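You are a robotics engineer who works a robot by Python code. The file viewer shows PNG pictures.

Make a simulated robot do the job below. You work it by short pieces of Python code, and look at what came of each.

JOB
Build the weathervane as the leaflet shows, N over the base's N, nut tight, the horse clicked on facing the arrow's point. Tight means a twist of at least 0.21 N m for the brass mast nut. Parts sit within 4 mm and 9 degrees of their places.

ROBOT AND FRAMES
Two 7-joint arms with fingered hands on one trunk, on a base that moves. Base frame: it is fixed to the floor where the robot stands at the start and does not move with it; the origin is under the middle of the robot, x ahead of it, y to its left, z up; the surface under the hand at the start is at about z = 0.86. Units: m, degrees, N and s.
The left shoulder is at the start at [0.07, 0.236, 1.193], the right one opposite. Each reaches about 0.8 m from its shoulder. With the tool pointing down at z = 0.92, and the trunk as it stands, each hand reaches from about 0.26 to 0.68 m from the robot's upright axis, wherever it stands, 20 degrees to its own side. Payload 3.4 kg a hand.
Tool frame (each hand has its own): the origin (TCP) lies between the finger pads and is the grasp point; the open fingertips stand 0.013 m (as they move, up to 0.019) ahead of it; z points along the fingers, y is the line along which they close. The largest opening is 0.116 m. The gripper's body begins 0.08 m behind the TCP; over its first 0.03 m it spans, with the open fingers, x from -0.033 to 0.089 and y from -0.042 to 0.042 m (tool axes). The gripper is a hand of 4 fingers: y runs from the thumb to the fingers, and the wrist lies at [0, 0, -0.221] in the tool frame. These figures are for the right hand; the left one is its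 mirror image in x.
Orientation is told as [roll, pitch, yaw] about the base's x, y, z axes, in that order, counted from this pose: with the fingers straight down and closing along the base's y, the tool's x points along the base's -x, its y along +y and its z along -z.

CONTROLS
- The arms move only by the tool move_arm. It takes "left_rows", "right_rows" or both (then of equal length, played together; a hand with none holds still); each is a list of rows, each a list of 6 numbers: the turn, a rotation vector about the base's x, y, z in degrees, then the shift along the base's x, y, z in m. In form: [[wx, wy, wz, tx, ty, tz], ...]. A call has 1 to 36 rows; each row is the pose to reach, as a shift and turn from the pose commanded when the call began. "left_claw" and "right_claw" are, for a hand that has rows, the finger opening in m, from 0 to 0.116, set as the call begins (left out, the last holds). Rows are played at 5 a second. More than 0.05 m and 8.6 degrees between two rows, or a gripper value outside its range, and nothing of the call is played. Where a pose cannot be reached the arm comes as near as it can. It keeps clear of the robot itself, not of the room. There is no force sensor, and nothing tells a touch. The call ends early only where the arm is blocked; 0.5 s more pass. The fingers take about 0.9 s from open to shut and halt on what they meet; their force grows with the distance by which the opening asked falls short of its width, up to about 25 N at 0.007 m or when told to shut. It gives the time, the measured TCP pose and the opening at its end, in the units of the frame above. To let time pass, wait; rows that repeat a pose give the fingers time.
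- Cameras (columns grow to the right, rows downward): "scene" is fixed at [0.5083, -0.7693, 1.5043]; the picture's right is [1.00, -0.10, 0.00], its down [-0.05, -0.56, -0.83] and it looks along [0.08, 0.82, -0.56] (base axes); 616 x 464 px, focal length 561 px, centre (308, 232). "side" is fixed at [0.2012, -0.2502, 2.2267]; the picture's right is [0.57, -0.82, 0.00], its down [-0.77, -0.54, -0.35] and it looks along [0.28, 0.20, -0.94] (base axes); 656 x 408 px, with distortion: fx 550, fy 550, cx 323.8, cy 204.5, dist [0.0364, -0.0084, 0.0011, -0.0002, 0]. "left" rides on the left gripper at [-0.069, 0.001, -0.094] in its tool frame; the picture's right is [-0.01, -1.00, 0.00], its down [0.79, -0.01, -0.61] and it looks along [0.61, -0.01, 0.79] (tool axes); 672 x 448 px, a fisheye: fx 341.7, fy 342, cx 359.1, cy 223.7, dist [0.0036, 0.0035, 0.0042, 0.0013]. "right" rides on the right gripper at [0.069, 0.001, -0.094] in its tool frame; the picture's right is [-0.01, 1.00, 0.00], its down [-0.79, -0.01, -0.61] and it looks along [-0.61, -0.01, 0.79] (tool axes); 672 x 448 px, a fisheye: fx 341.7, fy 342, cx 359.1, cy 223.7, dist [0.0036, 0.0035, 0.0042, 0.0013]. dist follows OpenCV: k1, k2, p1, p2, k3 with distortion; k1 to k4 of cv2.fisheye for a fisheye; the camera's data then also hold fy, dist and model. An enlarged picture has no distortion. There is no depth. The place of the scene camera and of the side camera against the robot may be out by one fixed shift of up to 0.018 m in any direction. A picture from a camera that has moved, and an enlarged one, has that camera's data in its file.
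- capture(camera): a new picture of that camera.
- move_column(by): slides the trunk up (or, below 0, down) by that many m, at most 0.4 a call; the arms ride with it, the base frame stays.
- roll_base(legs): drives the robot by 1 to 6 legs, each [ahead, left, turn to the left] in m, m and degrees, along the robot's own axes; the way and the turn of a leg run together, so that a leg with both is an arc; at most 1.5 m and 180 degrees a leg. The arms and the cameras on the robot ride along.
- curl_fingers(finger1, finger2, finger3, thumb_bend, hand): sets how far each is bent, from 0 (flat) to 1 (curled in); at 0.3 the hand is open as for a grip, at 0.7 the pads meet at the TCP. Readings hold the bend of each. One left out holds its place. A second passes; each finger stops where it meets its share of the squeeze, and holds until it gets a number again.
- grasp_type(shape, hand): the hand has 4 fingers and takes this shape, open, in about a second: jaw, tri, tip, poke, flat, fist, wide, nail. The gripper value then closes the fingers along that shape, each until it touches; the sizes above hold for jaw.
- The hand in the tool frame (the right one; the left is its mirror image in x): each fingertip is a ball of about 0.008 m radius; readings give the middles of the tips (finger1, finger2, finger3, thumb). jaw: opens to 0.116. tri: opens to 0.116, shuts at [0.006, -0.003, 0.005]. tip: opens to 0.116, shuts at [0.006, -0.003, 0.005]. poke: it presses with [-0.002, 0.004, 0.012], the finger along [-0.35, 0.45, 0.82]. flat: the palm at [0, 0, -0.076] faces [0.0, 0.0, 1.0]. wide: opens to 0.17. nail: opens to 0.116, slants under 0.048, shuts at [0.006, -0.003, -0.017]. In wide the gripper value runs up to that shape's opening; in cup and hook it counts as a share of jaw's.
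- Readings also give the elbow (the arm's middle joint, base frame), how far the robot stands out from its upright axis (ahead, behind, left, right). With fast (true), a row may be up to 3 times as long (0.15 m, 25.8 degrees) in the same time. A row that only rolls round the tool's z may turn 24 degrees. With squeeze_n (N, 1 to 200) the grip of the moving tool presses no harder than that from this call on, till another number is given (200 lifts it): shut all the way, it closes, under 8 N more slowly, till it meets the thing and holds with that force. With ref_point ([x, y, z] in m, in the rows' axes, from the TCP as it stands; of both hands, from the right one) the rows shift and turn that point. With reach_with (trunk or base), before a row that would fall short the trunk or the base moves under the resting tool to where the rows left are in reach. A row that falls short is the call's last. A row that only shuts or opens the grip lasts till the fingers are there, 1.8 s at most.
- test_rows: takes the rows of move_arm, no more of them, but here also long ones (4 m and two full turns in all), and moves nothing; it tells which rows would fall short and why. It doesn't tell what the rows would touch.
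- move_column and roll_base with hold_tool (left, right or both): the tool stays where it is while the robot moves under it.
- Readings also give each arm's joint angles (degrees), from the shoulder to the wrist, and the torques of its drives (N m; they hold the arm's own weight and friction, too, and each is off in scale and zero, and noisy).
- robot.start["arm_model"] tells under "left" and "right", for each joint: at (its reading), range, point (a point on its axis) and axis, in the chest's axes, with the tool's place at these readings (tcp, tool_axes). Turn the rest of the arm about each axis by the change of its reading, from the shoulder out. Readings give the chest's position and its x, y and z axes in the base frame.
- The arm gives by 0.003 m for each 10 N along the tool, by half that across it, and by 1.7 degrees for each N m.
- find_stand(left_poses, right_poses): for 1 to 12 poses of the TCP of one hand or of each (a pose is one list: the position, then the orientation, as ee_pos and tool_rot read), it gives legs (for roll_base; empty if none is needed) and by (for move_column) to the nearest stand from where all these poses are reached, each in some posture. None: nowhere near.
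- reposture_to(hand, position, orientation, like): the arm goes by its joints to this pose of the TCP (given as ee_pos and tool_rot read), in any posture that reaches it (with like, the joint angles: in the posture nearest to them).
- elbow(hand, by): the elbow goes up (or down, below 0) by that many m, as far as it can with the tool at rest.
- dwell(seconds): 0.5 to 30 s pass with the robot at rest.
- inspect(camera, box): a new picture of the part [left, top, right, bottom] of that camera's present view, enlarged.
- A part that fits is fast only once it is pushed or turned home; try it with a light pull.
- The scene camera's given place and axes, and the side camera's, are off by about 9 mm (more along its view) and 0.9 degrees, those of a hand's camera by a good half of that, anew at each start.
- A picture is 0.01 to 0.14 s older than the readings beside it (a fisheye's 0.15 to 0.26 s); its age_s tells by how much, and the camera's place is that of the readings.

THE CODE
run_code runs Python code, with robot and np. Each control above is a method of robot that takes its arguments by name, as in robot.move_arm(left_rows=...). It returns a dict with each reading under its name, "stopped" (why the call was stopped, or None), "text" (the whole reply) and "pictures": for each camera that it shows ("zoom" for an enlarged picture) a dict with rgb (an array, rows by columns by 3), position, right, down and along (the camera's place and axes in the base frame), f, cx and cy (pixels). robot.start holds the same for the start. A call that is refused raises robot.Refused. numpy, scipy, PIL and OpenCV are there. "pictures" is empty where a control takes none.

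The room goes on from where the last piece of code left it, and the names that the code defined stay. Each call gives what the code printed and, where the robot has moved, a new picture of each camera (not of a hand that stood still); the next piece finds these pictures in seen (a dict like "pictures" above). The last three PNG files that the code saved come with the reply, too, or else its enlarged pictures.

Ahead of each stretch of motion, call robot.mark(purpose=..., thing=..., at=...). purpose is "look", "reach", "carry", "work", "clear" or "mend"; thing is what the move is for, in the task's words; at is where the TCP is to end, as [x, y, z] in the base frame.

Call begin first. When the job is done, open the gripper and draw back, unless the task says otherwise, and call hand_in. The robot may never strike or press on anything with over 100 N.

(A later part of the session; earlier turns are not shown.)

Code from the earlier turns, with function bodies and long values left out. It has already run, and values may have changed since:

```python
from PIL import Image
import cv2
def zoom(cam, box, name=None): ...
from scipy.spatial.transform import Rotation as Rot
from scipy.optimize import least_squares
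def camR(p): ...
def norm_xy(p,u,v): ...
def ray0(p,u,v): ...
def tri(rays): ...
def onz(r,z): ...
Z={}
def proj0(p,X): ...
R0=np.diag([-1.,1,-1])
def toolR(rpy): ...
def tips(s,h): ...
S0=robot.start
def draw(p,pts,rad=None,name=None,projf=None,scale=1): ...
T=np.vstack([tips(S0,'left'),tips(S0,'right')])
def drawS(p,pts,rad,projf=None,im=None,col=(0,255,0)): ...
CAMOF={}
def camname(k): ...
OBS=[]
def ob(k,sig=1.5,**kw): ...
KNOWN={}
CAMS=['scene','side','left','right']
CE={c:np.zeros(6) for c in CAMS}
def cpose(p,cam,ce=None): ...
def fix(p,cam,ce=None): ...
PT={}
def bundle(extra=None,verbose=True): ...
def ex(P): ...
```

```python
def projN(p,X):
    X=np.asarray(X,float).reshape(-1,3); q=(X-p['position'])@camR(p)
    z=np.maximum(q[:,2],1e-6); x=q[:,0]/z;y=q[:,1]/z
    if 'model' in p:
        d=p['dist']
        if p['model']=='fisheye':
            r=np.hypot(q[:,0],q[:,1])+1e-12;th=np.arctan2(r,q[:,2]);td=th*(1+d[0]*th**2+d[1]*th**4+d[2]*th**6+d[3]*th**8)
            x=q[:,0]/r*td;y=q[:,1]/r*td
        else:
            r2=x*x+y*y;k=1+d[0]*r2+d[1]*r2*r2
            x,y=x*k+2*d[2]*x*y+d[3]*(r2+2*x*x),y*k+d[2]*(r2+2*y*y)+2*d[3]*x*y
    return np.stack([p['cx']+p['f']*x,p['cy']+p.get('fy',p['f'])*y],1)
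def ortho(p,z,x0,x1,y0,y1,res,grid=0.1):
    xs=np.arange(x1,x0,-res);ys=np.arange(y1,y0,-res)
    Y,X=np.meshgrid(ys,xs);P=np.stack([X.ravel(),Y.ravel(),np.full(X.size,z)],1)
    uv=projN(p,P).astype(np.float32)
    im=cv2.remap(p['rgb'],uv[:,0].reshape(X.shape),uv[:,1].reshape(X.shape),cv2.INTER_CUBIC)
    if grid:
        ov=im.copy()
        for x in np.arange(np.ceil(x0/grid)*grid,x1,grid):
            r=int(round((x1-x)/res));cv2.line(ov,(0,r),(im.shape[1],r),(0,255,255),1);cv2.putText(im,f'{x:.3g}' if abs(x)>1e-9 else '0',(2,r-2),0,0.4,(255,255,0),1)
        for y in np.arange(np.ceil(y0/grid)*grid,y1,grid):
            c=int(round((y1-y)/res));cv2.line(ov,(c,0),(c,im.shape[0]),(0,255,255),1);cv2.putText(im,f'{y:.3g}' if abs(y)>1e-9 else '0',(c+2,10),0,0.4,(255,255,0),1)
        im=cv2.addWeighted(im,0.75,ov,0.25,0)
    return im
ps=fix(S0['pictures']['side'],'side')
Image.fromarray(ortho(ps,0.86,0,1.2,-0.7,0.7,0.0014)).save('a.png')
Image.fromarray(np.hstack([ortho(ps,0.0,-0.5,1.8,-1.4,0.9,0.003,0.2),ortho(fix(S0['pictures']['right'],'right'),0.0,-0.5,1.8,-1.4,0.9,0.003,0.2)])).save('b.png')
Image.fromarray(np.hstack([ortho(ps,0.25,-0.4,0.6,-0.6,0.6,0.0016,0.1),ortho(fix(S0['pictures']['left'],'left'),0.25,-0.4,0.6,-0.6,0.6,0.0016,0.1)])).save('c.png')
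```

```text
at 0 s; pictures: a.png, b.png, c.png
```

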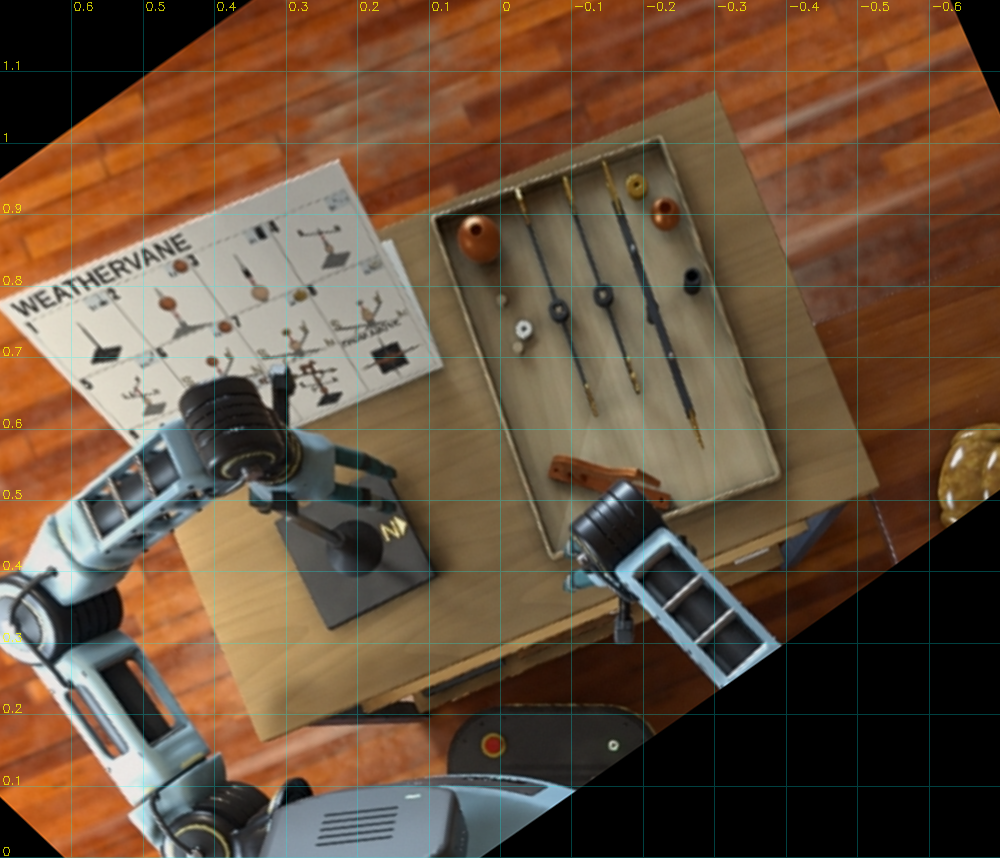

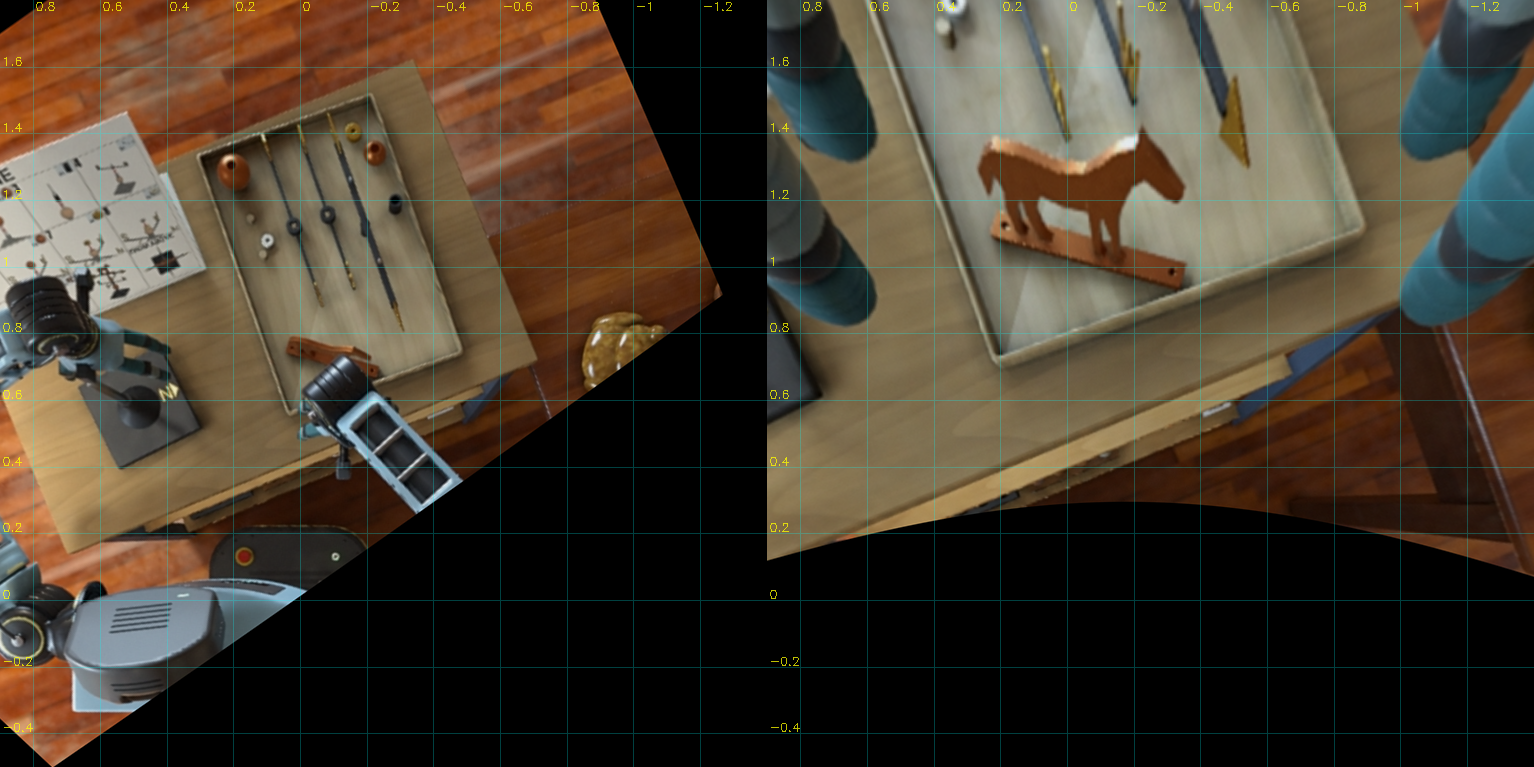

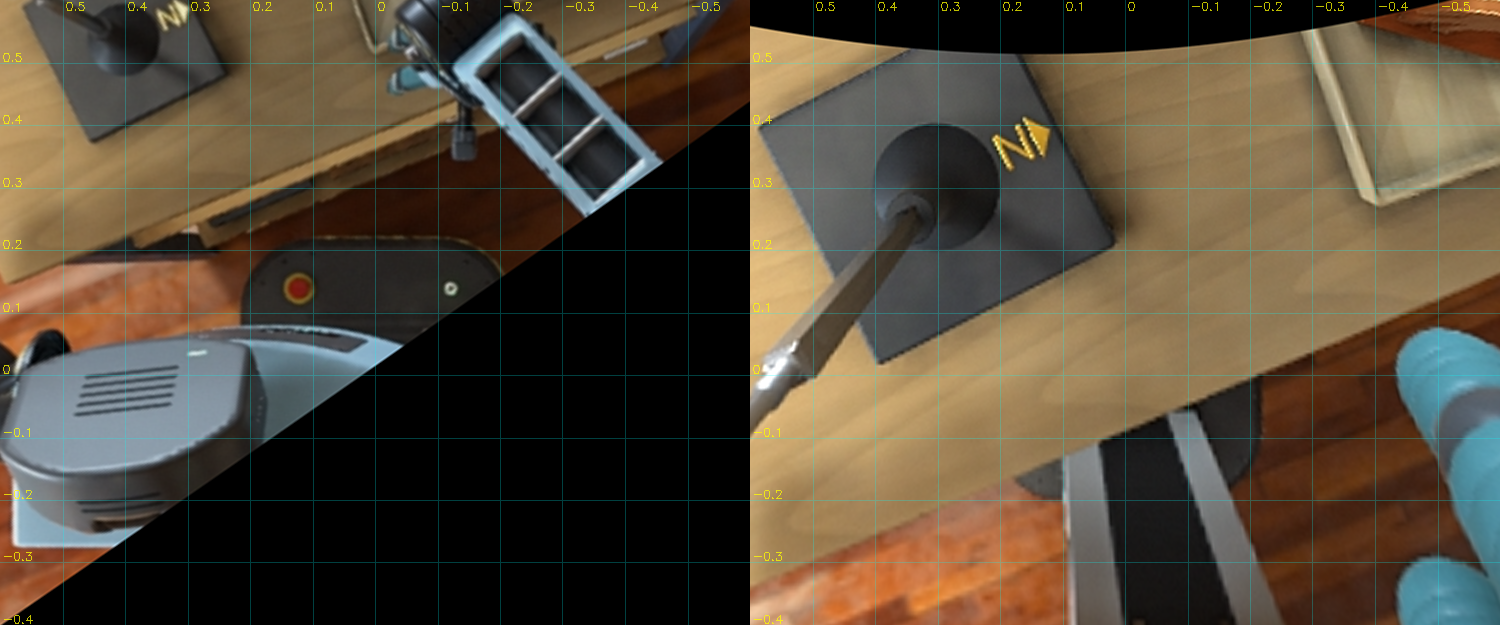

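```python
z=zoom("right",[0,0,330,330])
z=zoom("side",[400,220,656,408])
z=zoom("scene",[0,230,300,464])
```

```text
at 0 s; pictures: 037_zoom.png, 038_zoom.png, 039_zoom.png
```

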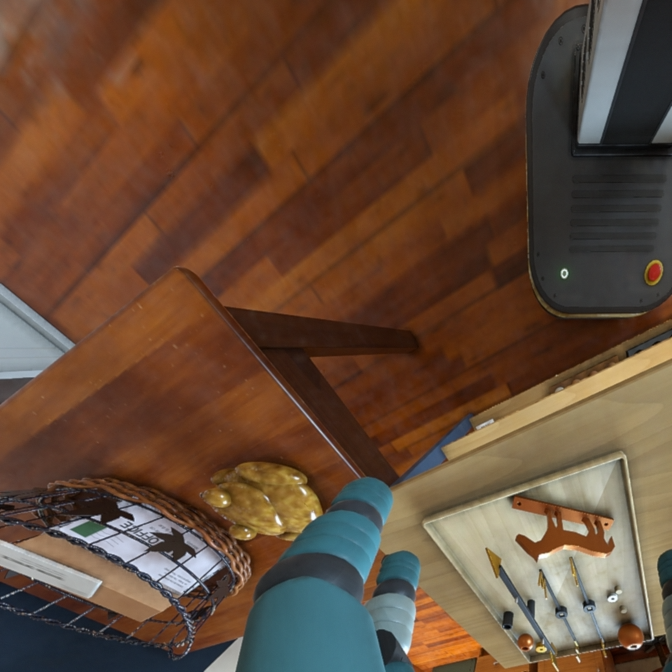

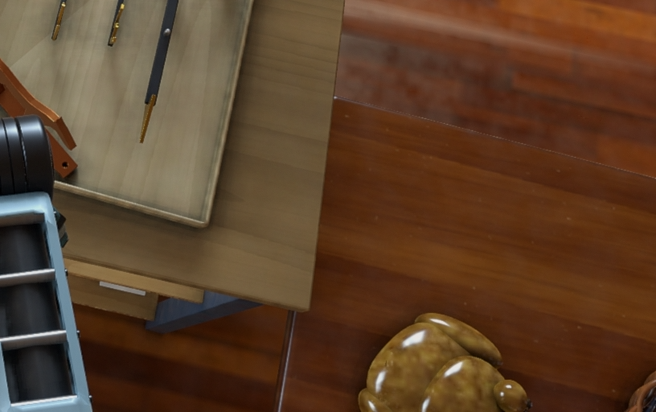

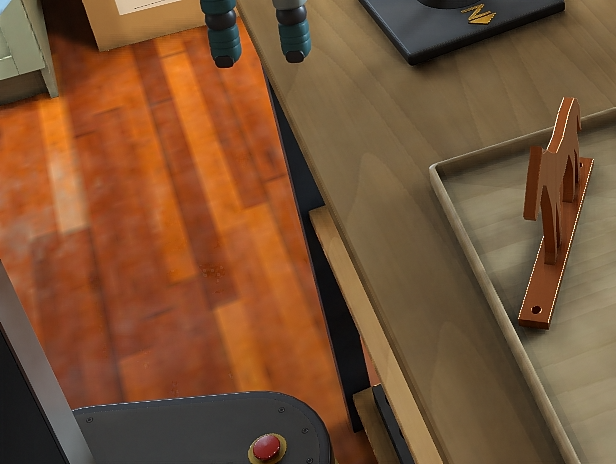

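```python
z=zoom("left",[440,60,672,448])
z=zoom("side",[120,260,420,408])
z=zoom("right",[180,0,600,160])
```

```text
at 0 s; pictures: 040_zoom.png, 041_zoom.png, 042_zoom.png
```

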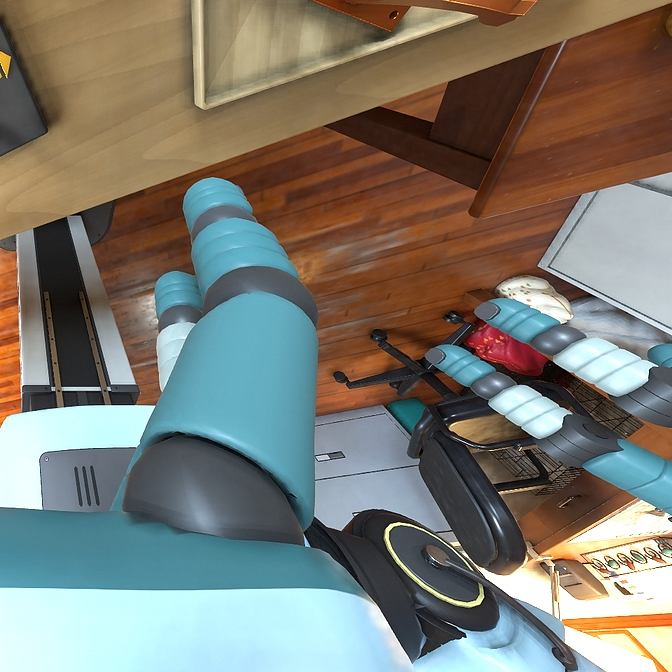

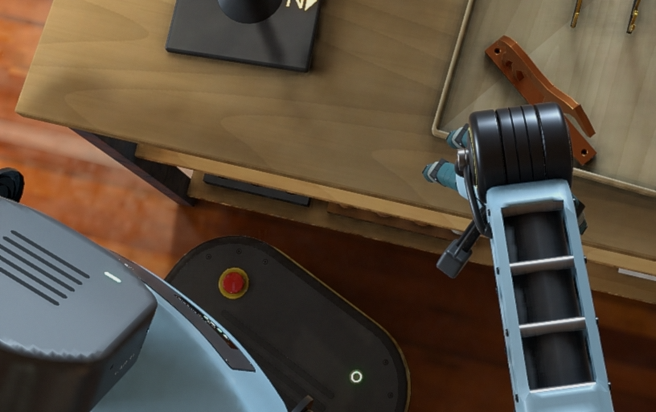

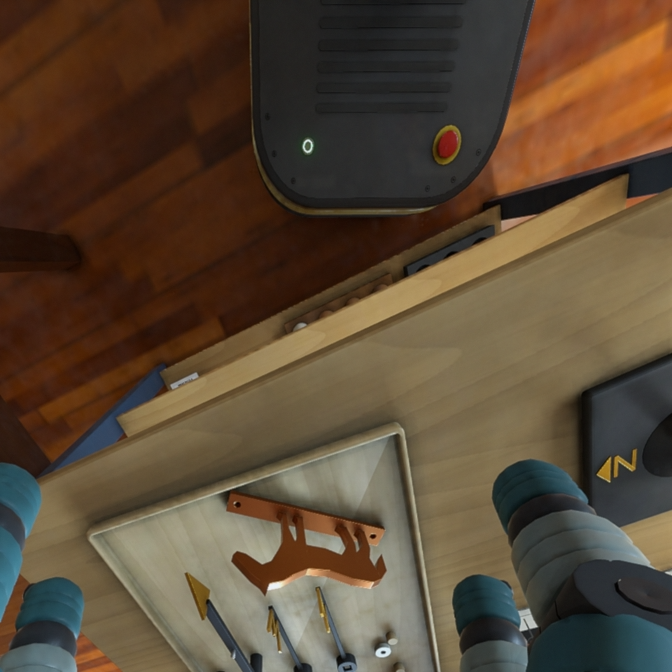

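```python
zs=fix(zoom("side",[120,260,420,408]),'side');zr=fix(zoom("right",[180,0,600,160]),'right');zc=fix(zoom("scene",[0,230,300,464]),'scene');zr2=fix(zoom("right",[0,0,330,330]),'right');zl=fix(zoom("left",[440,60,672,448]),'left')
th=np.radians(22.4);nA=np.array([np.cos(th),np.sin(th),0]);nB=np.array([-np.sin(th),np.cos(th),0])
ab=lambda X:np.array([X@nA,X@nB,X[2]])
for n,rs in dict(low=[ray0(zs,188,196),ray0(zr,500,208),ray0(zc,353,395)],up=[ray0(zs,137,157),ray0(zr,628,175),ray0(zc,309,211)],button=[ray0(zs,233,283),ray0(zr,447,144),ray0(zc,266,447)],t2corner=[ray0(zr2,180,268),ray0(zl,473,215)]).items():
    X,e=tri(rs);print(n,X,ab(X),e)
print('leg foot',ab(onz(ray0(zr2,417,342),0)),ab(onz(ray0(zr,80,252),0)))
print('table leg foot',ab(onz(ray0(zr,484,205),0)),ab(onz(ray0(zr,163,366),0)))
Image.fromarray(ortho(zr2,0.27,-0.4,0.7,-0.9,0.4,0.0015,0.1)).save('a.png')
Image.fromarray(ortho(zr,0.27,-0.1,0.6,-0.6,0.5,0.0012,0.1)).save('b.png')
```

```text
low [0.206  0.306  0.0947] [0.3071 0.2044 0.0947] [0.0024821444650889157, 0.004284722160042043, 0.001815560171744255]
up [0.2045 0.3048 0.4748] [0.3052 0.2039 0.4748] [0.0011004878211007883, 0.0015993626017351773, 0.0005448597017292208]
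button [0.1381 0.1178 0.2546] [0.1726 0.0563 0.2546] [0.002112061993586046, 0.0026214237306105698, 0.0011008971534908828]
t2corner [ 0.2087 -0.6895  0.7289] [-0.0698 -0.717   0.7289] [0.0020638501860367185, 0.0020638501860366764]
leg foot [ 0.0047 -0.7211  0.    ] [ 0.0045 -0.7175  0.    ]
table leg foot [0.3004 0.2102 0.    ] [ 0.3049 -0.667   0.    ]
at 0 s; pictures: a.png, b.png
```

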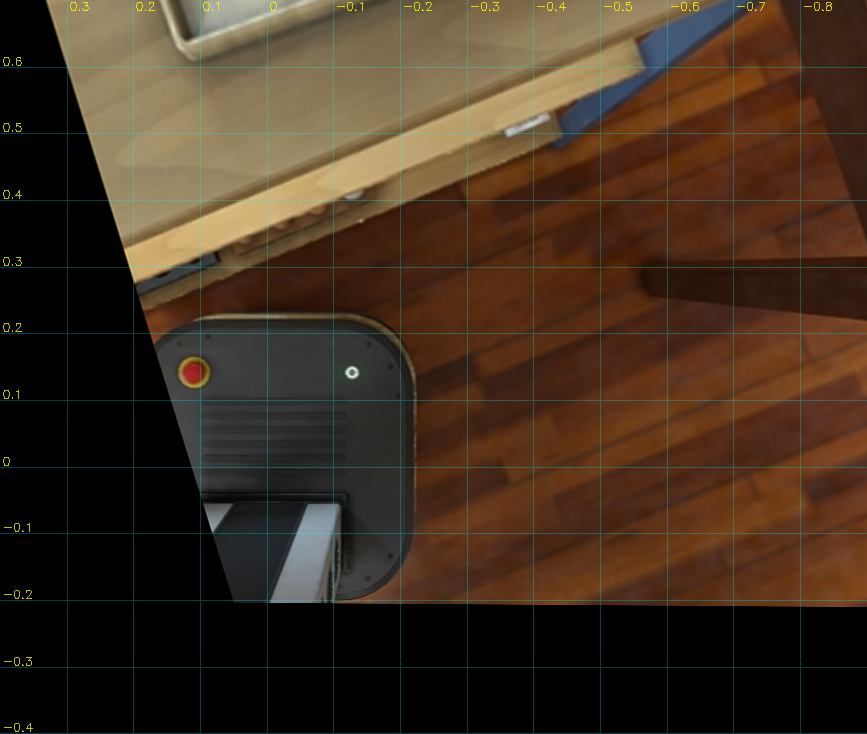

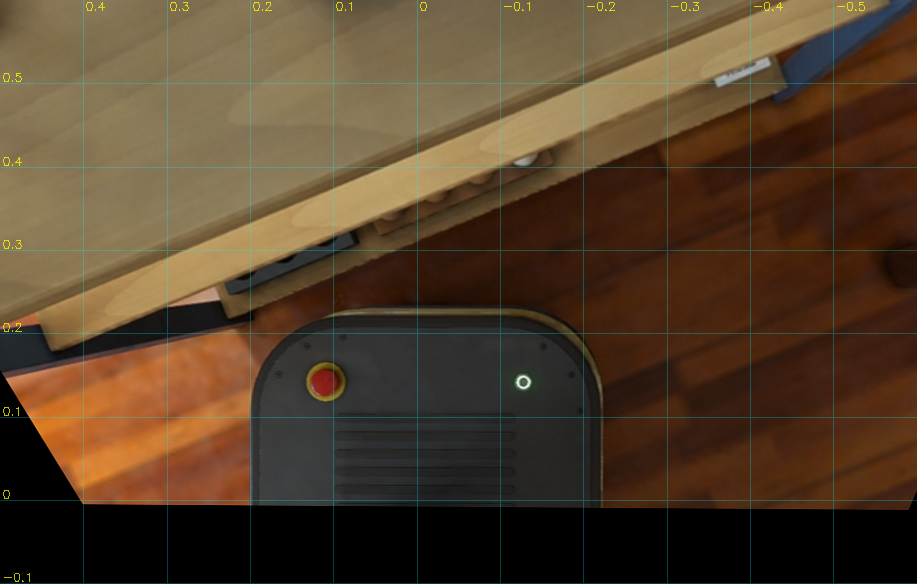

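```python
AM=robot.start['arm_model']
def rodr(a,t):
    K=np.array([[0,-a[2],a[1]],[a[2],0,-a[0]],[-a[1],a[0],0]]);return np.eye(3)+np.sin(t)*K+(1-np.cos(t))*K@K
def fk(h,q):
    m=AM[h];R=np.eye(3);t=np.zeros(3);pts=[];axs=[]
    for i in range(7):
        a=np.array(m['axis'][i]);a/=np.linalg.norm(a);p=np.array(m['point'][i])
        pts.append(R@p+t);axs.append(R@a)
        Ri=rodr(a,np.radians(q[i]-m['at'][i]));ti=p-Ri@p
        t=R@ti+t;R=R@Ri
    return R@np.array(m['tcp'])+t,R@np.array(m['tool_axes']).T,np.array(pts),np.array(axs)
def Rz(d): return Rot.from_euler('z',d,degrees=True).as_matrix()
def ik(h,P,R,stand,q0,w=0.0003):
    x,y,hd,zc=stand;Rc=Rz(hd);Pc=Rc.T@(np.array(P)-[x,y,zc]);Rt=Rc.T@R
    rg=np.array(AM[h]['range']);q0=np.clip(q0,rg[:,0]+1.01,rg[:,1]-1.01)
    def f(q):
        p,r,_,_=fk(h,q);return np.r_[p-Pc,0.2*Rot.from_matrix(r@Rt.T).as_rotvec(),w*np.radians(q-q0)]
    s=least_squares(f,q0,bounds=(rg[:,0]+1,rg[:,1]-1),x_scale=30)
    p,r,pts,_=fk(h,s.x)
    return s.x,np.linalg.norm(s.fun[:6]),pts@Rc.T+[x,y,zc]
def TR(yaw,tilt=0):
    # right hand: camera on the side opposite to 'yaw'; tilt leans the fingers toward 'yaw'
    return Rz(yaw)@Rot.from_euler('y',-tilt,degrees=True).as_matrix()@R0
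def rpy(R): return Rot.from_matrix(R@R0.T).as_euler('xyz',degrees=True)
def standAB(a,b,h,zc=1.1935):
    X=a*nA+b*nB;return (X[0],X[1],22.4+h,zc)
M=np.array([0.4291,0.1975,0])
tasks=[('ball',[0.849,0.022,0.893],TR(25,36)),('ballM hi',M+[0,0,1.21],TR(80,36)),('ballM lo',M+[0,0,0.977],TR(80,36)),
('sleeve',[0.796,-0.269,0.888],TR(10,36)),
('ns',[0.758,-0.085,0.878],TR(22)),('nsM',M+[0,0,1.19],TR(115.4)),('nsM lo',M+[0,0,1.087],TR(115.4)),
('ew',[0.78,-0.146,0.878],TR(22)),('ewM',M+[0,0,1.19],TR(205.4)),('ew2',[0.78,-0.146,0.878],TR(202)),('ewM2',M+[0,0,1.19],TR(25.4)),
('sball',[0.888,-0.232,0.887],TR(22)),('nut',[0.929,-0.194,0.878],TR(22)),('nutM',M+[0,0,1.12],TR(80)),
('arrow',[0.751,-0.215,0.915],TR(20)),('arrowM',M+[0,0,1.23],TR(115.4)),('horse',[0.52,-0.15,0.95],TR(74)),('horseM',M+[0,0,1.29],TR(115.4))]
for st in [standAB(0.02,-0.28,45),standAB(0.025,-0.33,55)]:
    print(np.round(st,3))
    q=np.array([60,70,-40,60,20,60,0.])
    for n,P,R in tasks:
        best=None
        for q0 in ([60,70,-40,60,20,60,0],[60,70,-40,60,20,60,120],[60,70,-40,60,20,60,-120],AM['right']['at']):
            qq,e,pts=ik('right',P,R,st,np.array(q0,float))
            if best is None or e<best[1]-1e-3: best=(qq,e,pts)
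        print(n,np.round(best[0]),round(best[1],4),np.round(best[2][3],2))
print(robot.find_stand(right_poses=[list(map(float,list(P)+list(rpy(R)))) for n,P,R in tasks if n in('ball','ballM hi','ballM lo','ns','nsM','sball','nut','nutM','arrowM','horse','horseM')])['text'])
```

```text
[ 0.125 -0.251 67.4    1.194]
ball [  40.   76.  -52.   88. -133.   59.  154.] 0.0 [ 0.64 -0.32  1.14]
ballM hi [107.  40. -75. 104. -99.  90. 142.] 0.0 [ 0.59 -0.14  1.27]
ballM lo [  57.   41.  -61.  116. -138.   83.  142.] 0.0 [ 0.59 -0.16  1.08]
sleeve [ 32. 126. -86. 123.  28. -30.  22.] 0.0 [ 0.56 -0.44  1.31]
ns [ 45.  88. -60.  91. -92.  75. 139.] 0.0 [ 0.63 -0.35  1.18]
nsM [ 123.   17. -104.   60.  -61.  102.   85.] 0.0 [ 0.51 -0.09  1.33]
nsM lo [ 112.   23. -103.   74.  -69.   92.   91.] 0.0 [ 0.54 -0.09  1.29]
ew [ 29.  99. -53.  92. -83.  66. 130.] 0.0 [ 0.62 -0.38  1.22]
ewM [118.  18. -96.  60. -67. 106.  -4.] 0.0 [ 0.51 -0.08  1.32]
ew2 [ 32.  98. -55.  92. -83.  67. -50.] 0.0 [ 0.62 -0.38  1.22]
ewM2 [ 131.   14. -120.   60.  -48.   96.  170.] 0.0 [ 0.49 -0.1   1.36]
sball [ 34.  93. -56.  60. -76.  72. 101.] 0.0 [ 0.63 -0.37  1.19]
nut [ 74.  72. -94.  27. -75.  77.  89.] 0.0 [ 0.64 -0.28  1.16]
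nutM [ 119.   21. -108.   71.  -62.   93.  124.] 0.0 [ 0.53 -0.09  1.31]
arrow [-26. 146. -50. 106.   1.  32.  79.] 0.0 [ 0.57 -0.24  1.38]
arrowM [ 126.   12. -105.   51.  -58.  107.   81.] 0.0 [ 0.48 -0.08  1.35]
horse [ 29. 114. -42. 143. -81.  70. 120.] 0.0258 [ 0.6  -0.4   1.28]
horseM [ 133.   -4. -135.   24.  -32.  114.   65.] 0.0 [ 0.41 -0.07  1.37]
[ 0.149 -0.296 77.4    1.194]
ball [-34. 115.  -8.  94.  61. -35.   4.] 0.0 [ 0.66 -0.25  1.27]
ballM hi [ 104.   44.  -72.  104. -103.   95.  144.] 0.0 [ 0.61 -0.12  1.26]
ballM lo [  55.   47.  -58.  117. -139.   84.  146.] 0.0 [ 0.61 -0.15  1.09]
sleeve [ 39. 134. -98. 129.  21. -32.  30.] 0.0 [ 0.58 -0.43  1.32]
ns [ 23. 103. -51.  97. -81.  62. 143.] 0.0 [ 0.66 -0.34  1.24]
nsM [ 121.   24. -103.   61.  -65.  104.   89.] 0.0 [ 0.53 -0.08  1.33]
nsM lo [ 110.   31. -100.   75.  -73.   95.   95.] 0.0 [ 0.56 -0.08  1.27]
ew [-39. 144. -47.  99.  16.  32.  75.] 0.0 [ 0.6  -0.18  1.34]
ewM [118.  24. -96.  61. -70. 107.   0.] 0.0 [ 0.53 -0.07  1.31]
ew2 [ 23. 112. -61.  99. -71.  53. -48.] 0.0 [ 0.65 -0.36  1.27]
ewM2 [ 135.   17. -131.   61.  -42.   94.  171.] 0.0 [ 0.5  -0.1   1.37]
sball [-23. 120. -55.  71. -12.  47.  80.] 0.0 [ 0.65 -0.28  1.29]
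nut [ 33.  92. -60.  48. -70.  71.  99.] 0.0 [ 0.67 -0.32  1.19]
nutM [ 116.   29. -105.   71.  -68.   96.  128.] 0.0 [ 0.55 -0.08  1.3 ]
arrow [-20. 146. -61. 113.   5.  29.  76.] 0.0 [ 0.58 -0.24  1.39]
arrowM [ 125.   19. -105.   51.  -62.  108.   85.] 0.0 [ 0.5  -0.08  1.34]
horse [ 30. 118. -47. 143. -77.  67. 124.] 0.0372 [ 0.63 -0.37  1.3 ]
horseM [ 133.    2. -136.   25.  -35.  114.   69.] 0.0 [ 0.43 -0.07  1.37]
legs: [[1.125, 0.3, 0.0], [0.0, 0.0, -90.0]]
by: 0.1
at 0 s; pictures: scene, side
```

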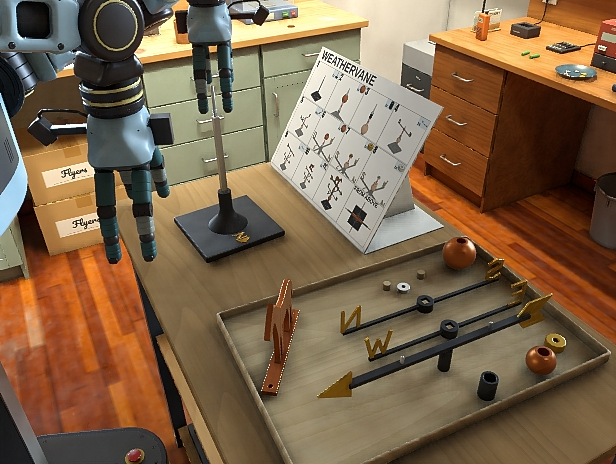

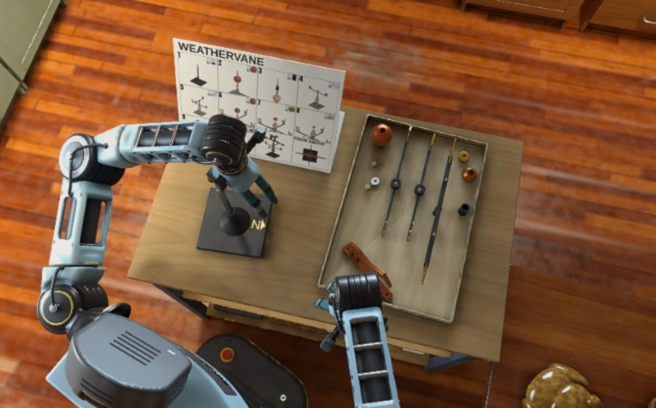

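```python
z=fix(zoom("scene",[15,40,195,270]),'scene')
Rr=toolR(S0['right_tool_rot']);Pr=np.array(S0['right_ee_pos'])
def ontool_y(p,u,v,y,P,R):
    o,d=ray0(p,u,v);o=R.T@(o-P);d=R.T@d;return o+d*(y-o[1])/d[1]
im=cv2.resize(z['rgb'],None,fx=2,fy=2,interpolation=cv2.INTER_CUBIC)
for x in (-0.06,-0.033,0,0.033,0.069,0.089):
    a,b=projN(z,[Pr+Rr@[x,0,0.01],Pr+Rr@[x,0,-0.22]])*2;cv2.line(im,tuple(a.astype(int)),tuple(b.astype(int)),(0,255,0),1)
for zz in (0,-0.04,-0.076,-0.11,-0.14,-0.18,-0.22):
    a,b=projN(z,[Pr+Rr@[-0.06,0,zz],Pr+Rr@[0.089,0,zz]])*2;cv2.line(im,tuple(a.astype(int)),tuple(b.astype(int)),(255,255,0),1)
Image.fromarray(im).save('a.png')
z=zoom("side",[195,105,295,215],'b.png')
z=zoom("scene",[170,0,280,120],'c.png')
```

```text
at 0 s; pictures: a.png, b.png, c.png
```

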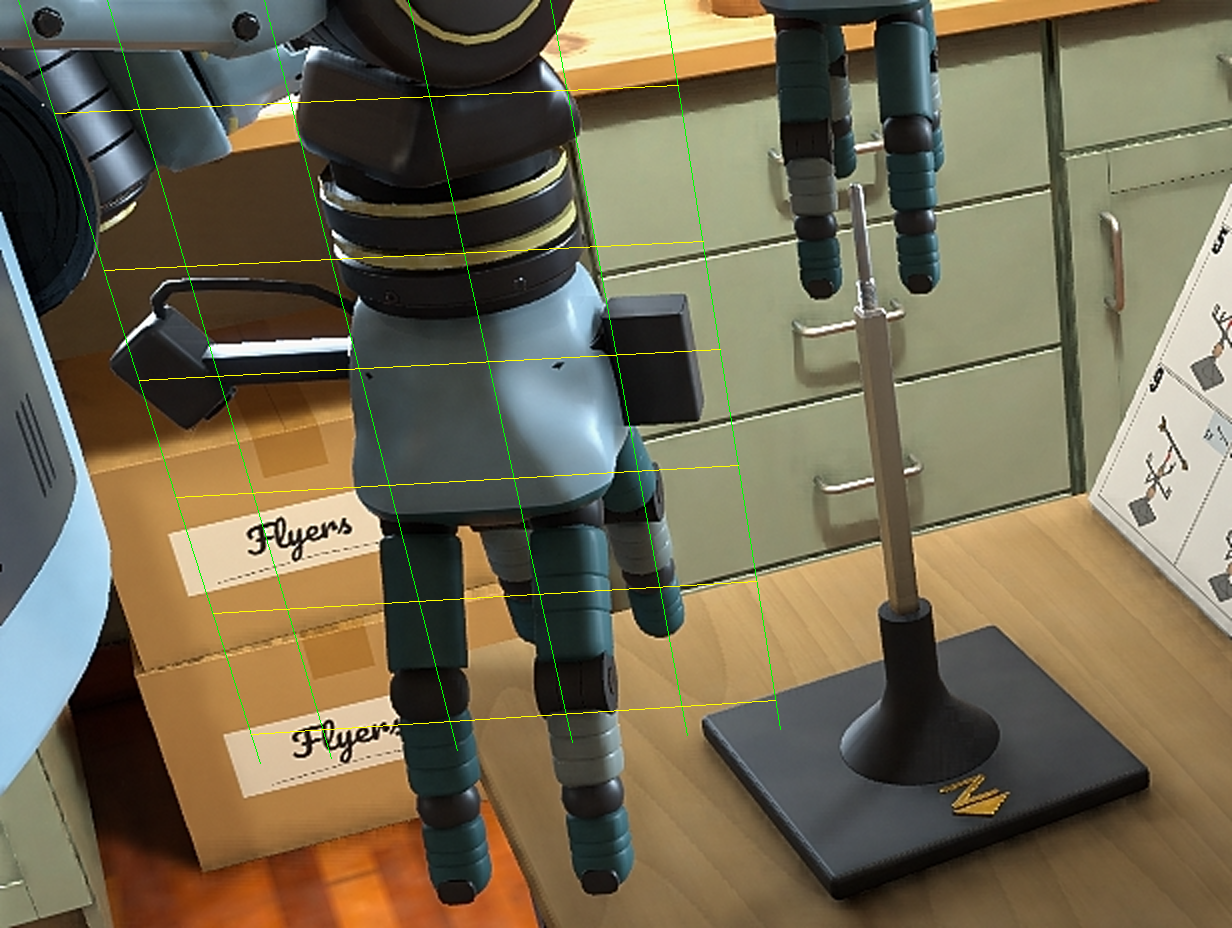

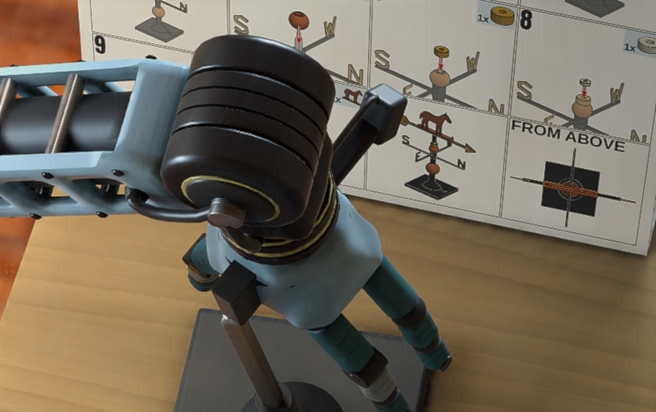

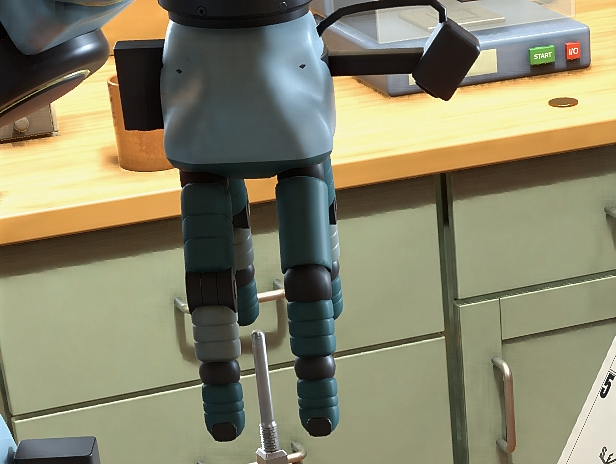

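```python
def circ(c,r,n=48): 
    t=np.linspace(0,2*np.pi,n);return np.array(c)+np.stack([r*np.cos(t),r*np.sin(t),0*t],1)
def poly(im,p,P,col=(0,255,0),closed=False):
    uv=projN(p,P)
    if np.abs(uv).max()<1e5: cv2.polylines(im,[np.round(uv*8).astype(np.int32)],closed,col,1,cv2.LINE_AA,3)
def up(p,s):
    q=dict(p);q['rgb']=cv2.resize(p['rgb'],None,fx=s,fy=s,interpolation=cv2.INTER_CUBIC);q['f']=p['f']*s
    if 'fy' in p:q['fy']=p['fy']*s
    q['cx']=(p['cx']+.5)*s-.5;q['cy']=(p['cy']+.5)*s-.5;return q
def zat(cam,X,half,base=None):
    b=fix(base or robot.capture(camera=cam)['pictures'][cam],cam);u,v=projN(b,X)[0]
    H,W=b['rgb'].shape[:2]
    box=[max(0,u-half),max(0,v-half*0.7),min(W,u+half),min(H,v+half*0.7)]
    p=zoom(cam,[int(round(t)) for t in box]);return p
FL=0.8640
def model(im,p):
    for n,ro,ri,h in (('washer',0.011,0.0035,None),('ns',0.014,None,None),('ew',0.014,None,None),('nut',0.0145,0.0045,None),('sleeve',0.011,0.00775,None)):
        c=PT[n];poly(im,p,circ(c,ro));poly(im,p,circ([c[0],c[1],FL],ro),(255,255,0))
        if ri: poly(im,p,circ(c,ri))
    for n,r in (('ball',0.029),('sball',0.020)):
        c=PT[n];poly(im,p,circ(c,0.00775));drawS(p,[[c[0],c[1],(c[2]+FL)/2]],r,im=im)
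for k,nm in (('scA','a.png'),('scB','b.png'),('sdA','c.png')):
    p=up(fix(Z[k],camname(k)),2);im=p['rgb'].copy();model(im,p);Image.fromarray(im).save(nm)
```

```text
at 0 s; pictures: a.png, b.png, c.png
```

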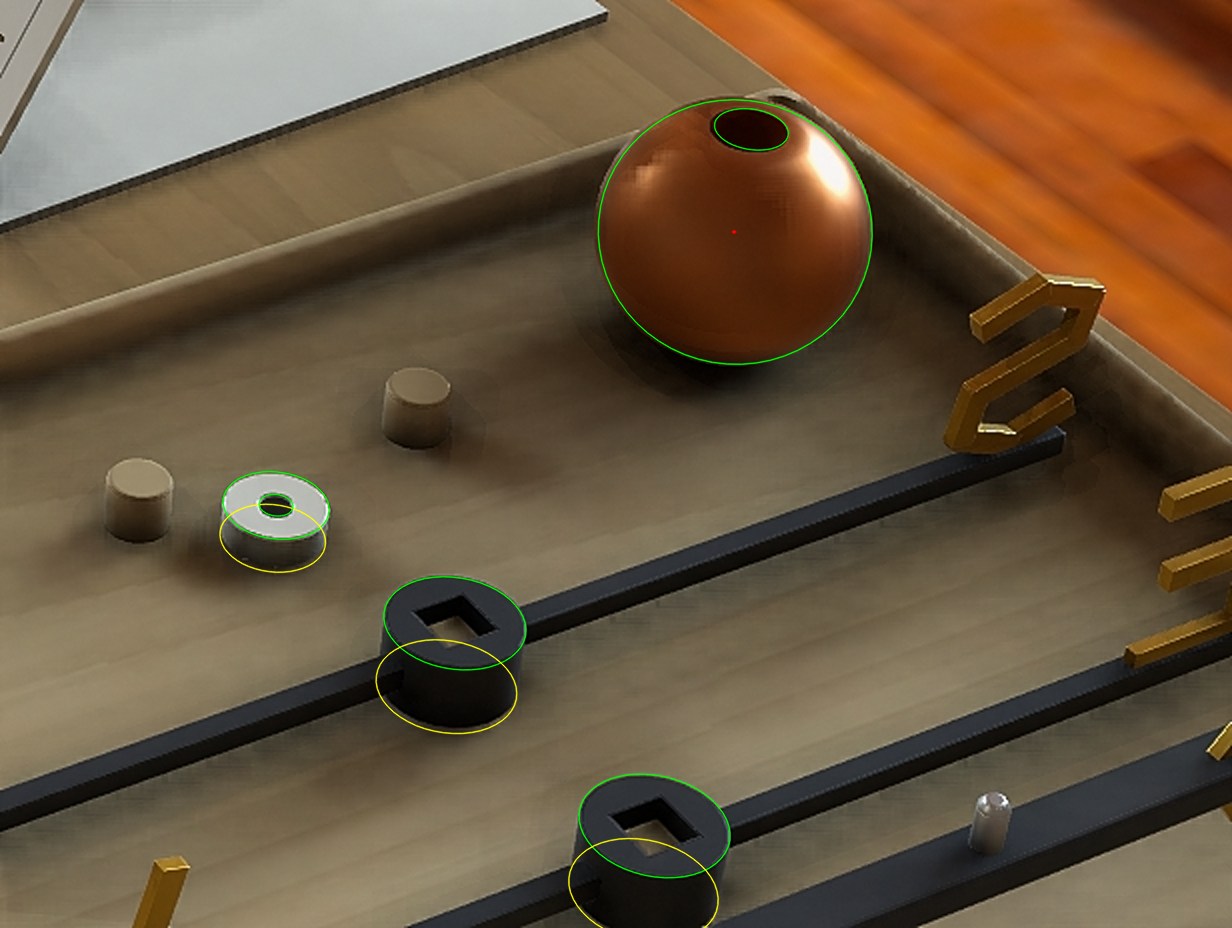

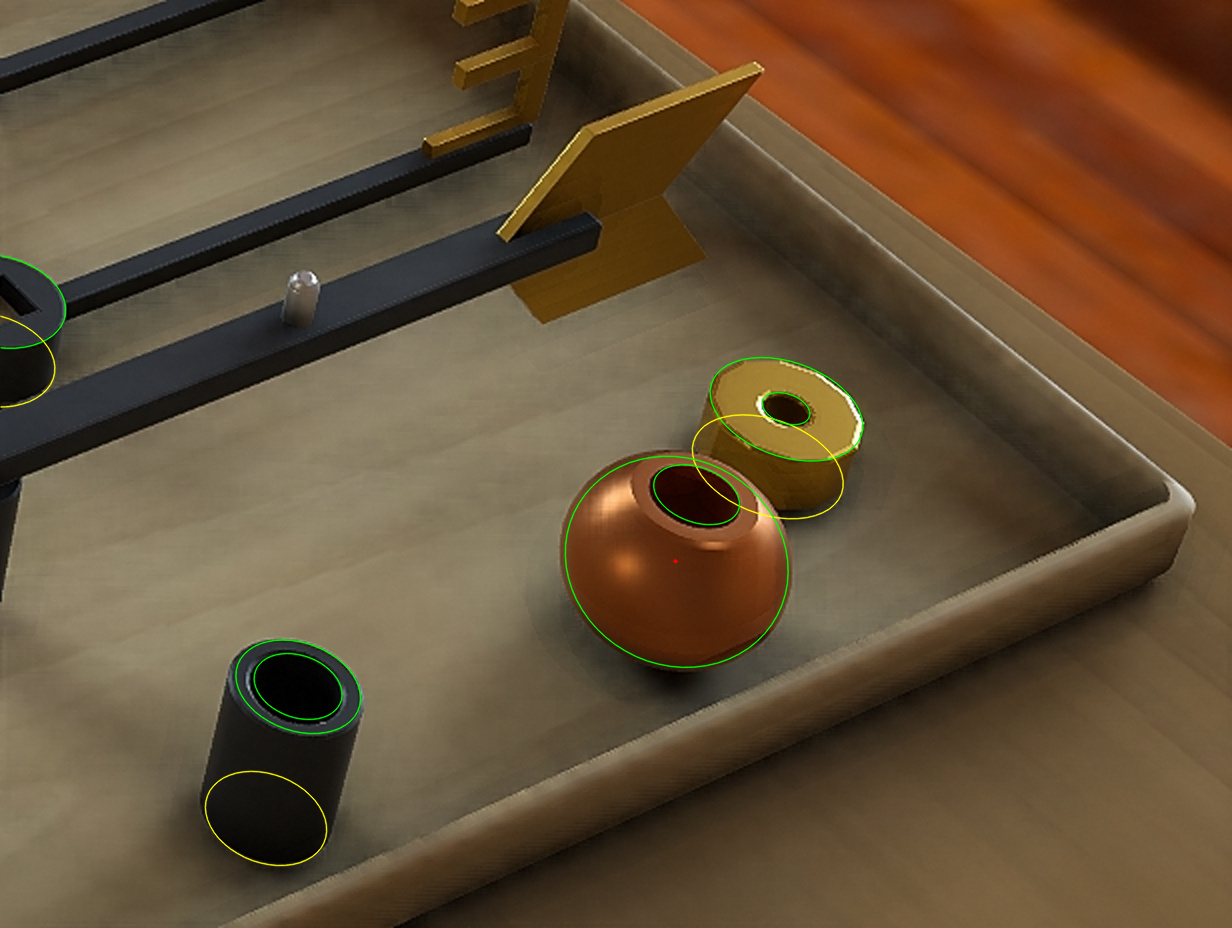

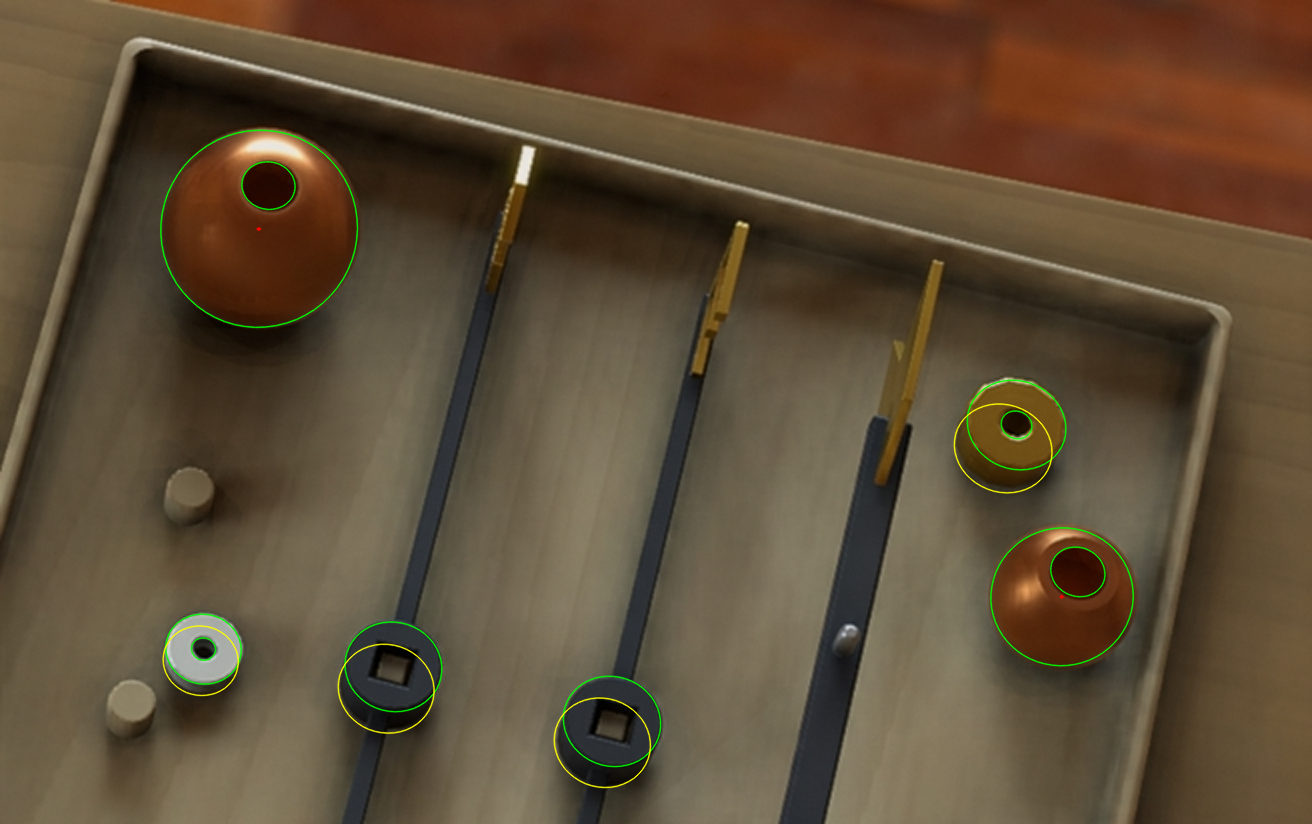

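```python
FL=0.8655
F={k:fix(Z[k],camname(k)) for k in Z}
def T2(*a):
    X,e=tri([ray0(F[k],u,v) for k,u,v in a]);return X,np.round(np.array(e)*1000,1)
def show(n,*a):
    X,e=T2(*a);print(n,X,'ab',ab(X),e);return X
show('rim FL',('sdA',68,22),('scA',390,46),('right_tray',614,404))
show('rim FR',('sdA',611,157),('scB',591,247),('right_tray',208,479))
show('S top far',('sdA',264,74),('scA',550,141))
show('tail top',('sdA',469,131),('scB',379,33),('right_tray',302,508))
show('N end',('sdB',132,309),('scC',350,219),('right_tray',344,135))
show('W end',('sdB',250,321),('scC',434,301),('right_tray',244,176))
show('N top inner',('sdB',154,233),('scC',402,131),('right_tray',367,230))
show('bar front end top',('sdC',447,190),('scC',372,385))
show('bar tail end top',('sdA',445,210),('scB',290,108))
for n,(u,v) in dict(NW=(62,212),NE=(380,111),SE=(549,268),SW=(207,386)).items(): print('scD',n,onz(ray0(F['scD'],u,v),0.875))
for n,(u,v) in dict(a=(171,57),b=(106,330),c=(403,374)).items(): print('side',n,onz(ray0(F['side_base'],u,v),0.875))
for n,(u,v) in dict(a=(158,199),b=(362,486),c=(618,356)).items(): print('left',n,onz(ray0(F['lfD'],u,v),0.875))
show('sq top',('scE',287,206),('lfD',268,490))
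show('thread top',('scE',285,175),('lfD',252,511))
F['sc']=fix(S0['pictures']['scene'],'scene');F['sd']=fix(S0['pictures']['side'],'side')
show('leaf TR',('sc',444,107),('sd',346,71));show('leaf TL',('sc',324,46),('sd',173,38));show('leaf BR',('sc',366,253),('sd',331,173))
```

```text
rim FL [0.8843 0.0889 0.8797] ab [ 0.8514 -0.2548  0.8797] [1.2 0.8 0.7]
rim FR [ 0.995  -0.2261  0.8817] ab [ 0.8337 -0.5882  0.8817] [0.5 0.1 0.6]
S top far [ 0.906  -0.033   0.9136] ab [ 0.8251 -0.3758  0.9136] [0.1 0.1]
tail top [ 0.9304 -0.152   0.9359] ab [ 0.8023 -0.4951  0.9359] [0.3 0.3 0.2]
N end [ 0.614  -0.1363  0.8721] ab [ 0.5157 -0.36    0.8721] [0.7 1.  0.3]
W end [ 0.6451 -0.1944  0.8736] ab [ 0.5224 -0.4256  0.8736] [0.2 0.3 0.3]
N top inner [ 0.6414 -0.1265  0.9194] ab [ 0.5447 -0.3614  0.9194] [0.7 1.1 0.5]
bar front end top [ 0.6034 -0.268   0.9076] ab [ 0.4558 -0.4777  0.9076] [0.5 0.5]
bar tail end top [ 0.8932 -0.1645  0.9101] ab [ 0.7631 -0.4924  0.9101] [0.3 0.3]
scD NW [0.3179 0.2301 0.875 ]
scD NE [0.4666 0.3047 0.875 ]
scD SE [0.5416 0.156  0.875 ]
scD SW [0.3928 0.0851 0.875 ]
side a [0.4667 0.3088 0.875 ]
side b [0.3188 0.2348 0.875 ]
side c [0.3942 0.0845 0.875 ]
left a [0.4662 0.3066 0.875 ]
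left b [0.3201 0.2322 0.875 ]
left c [0.3953 0.0862 0.875 ]
sq top [0.4292 0.1973 1.1036] ab [0.472  0.0189 1.1036] [0.7 0.7]
thread top [0.43   0.1971 1.1168] ab [0.4727 0.0183 1.1168] [0.9 0.9]
leaf TR [0.8267 0.1342 1.1252] ab [ 0.8155 -0.1909  1.1252] [0.5 0.5]
leaf TL [0.6635 0.5217 1.1261] ab [0.8122 0.2295 1.1261] [0.3 0.3]
leaf BR [0.6887 0.0749 0.8663] ab [ 0.6653 -0.1932  0.8663] [1.1 1.1]
at 0 s; pictures: none, as the robot has not moved
```

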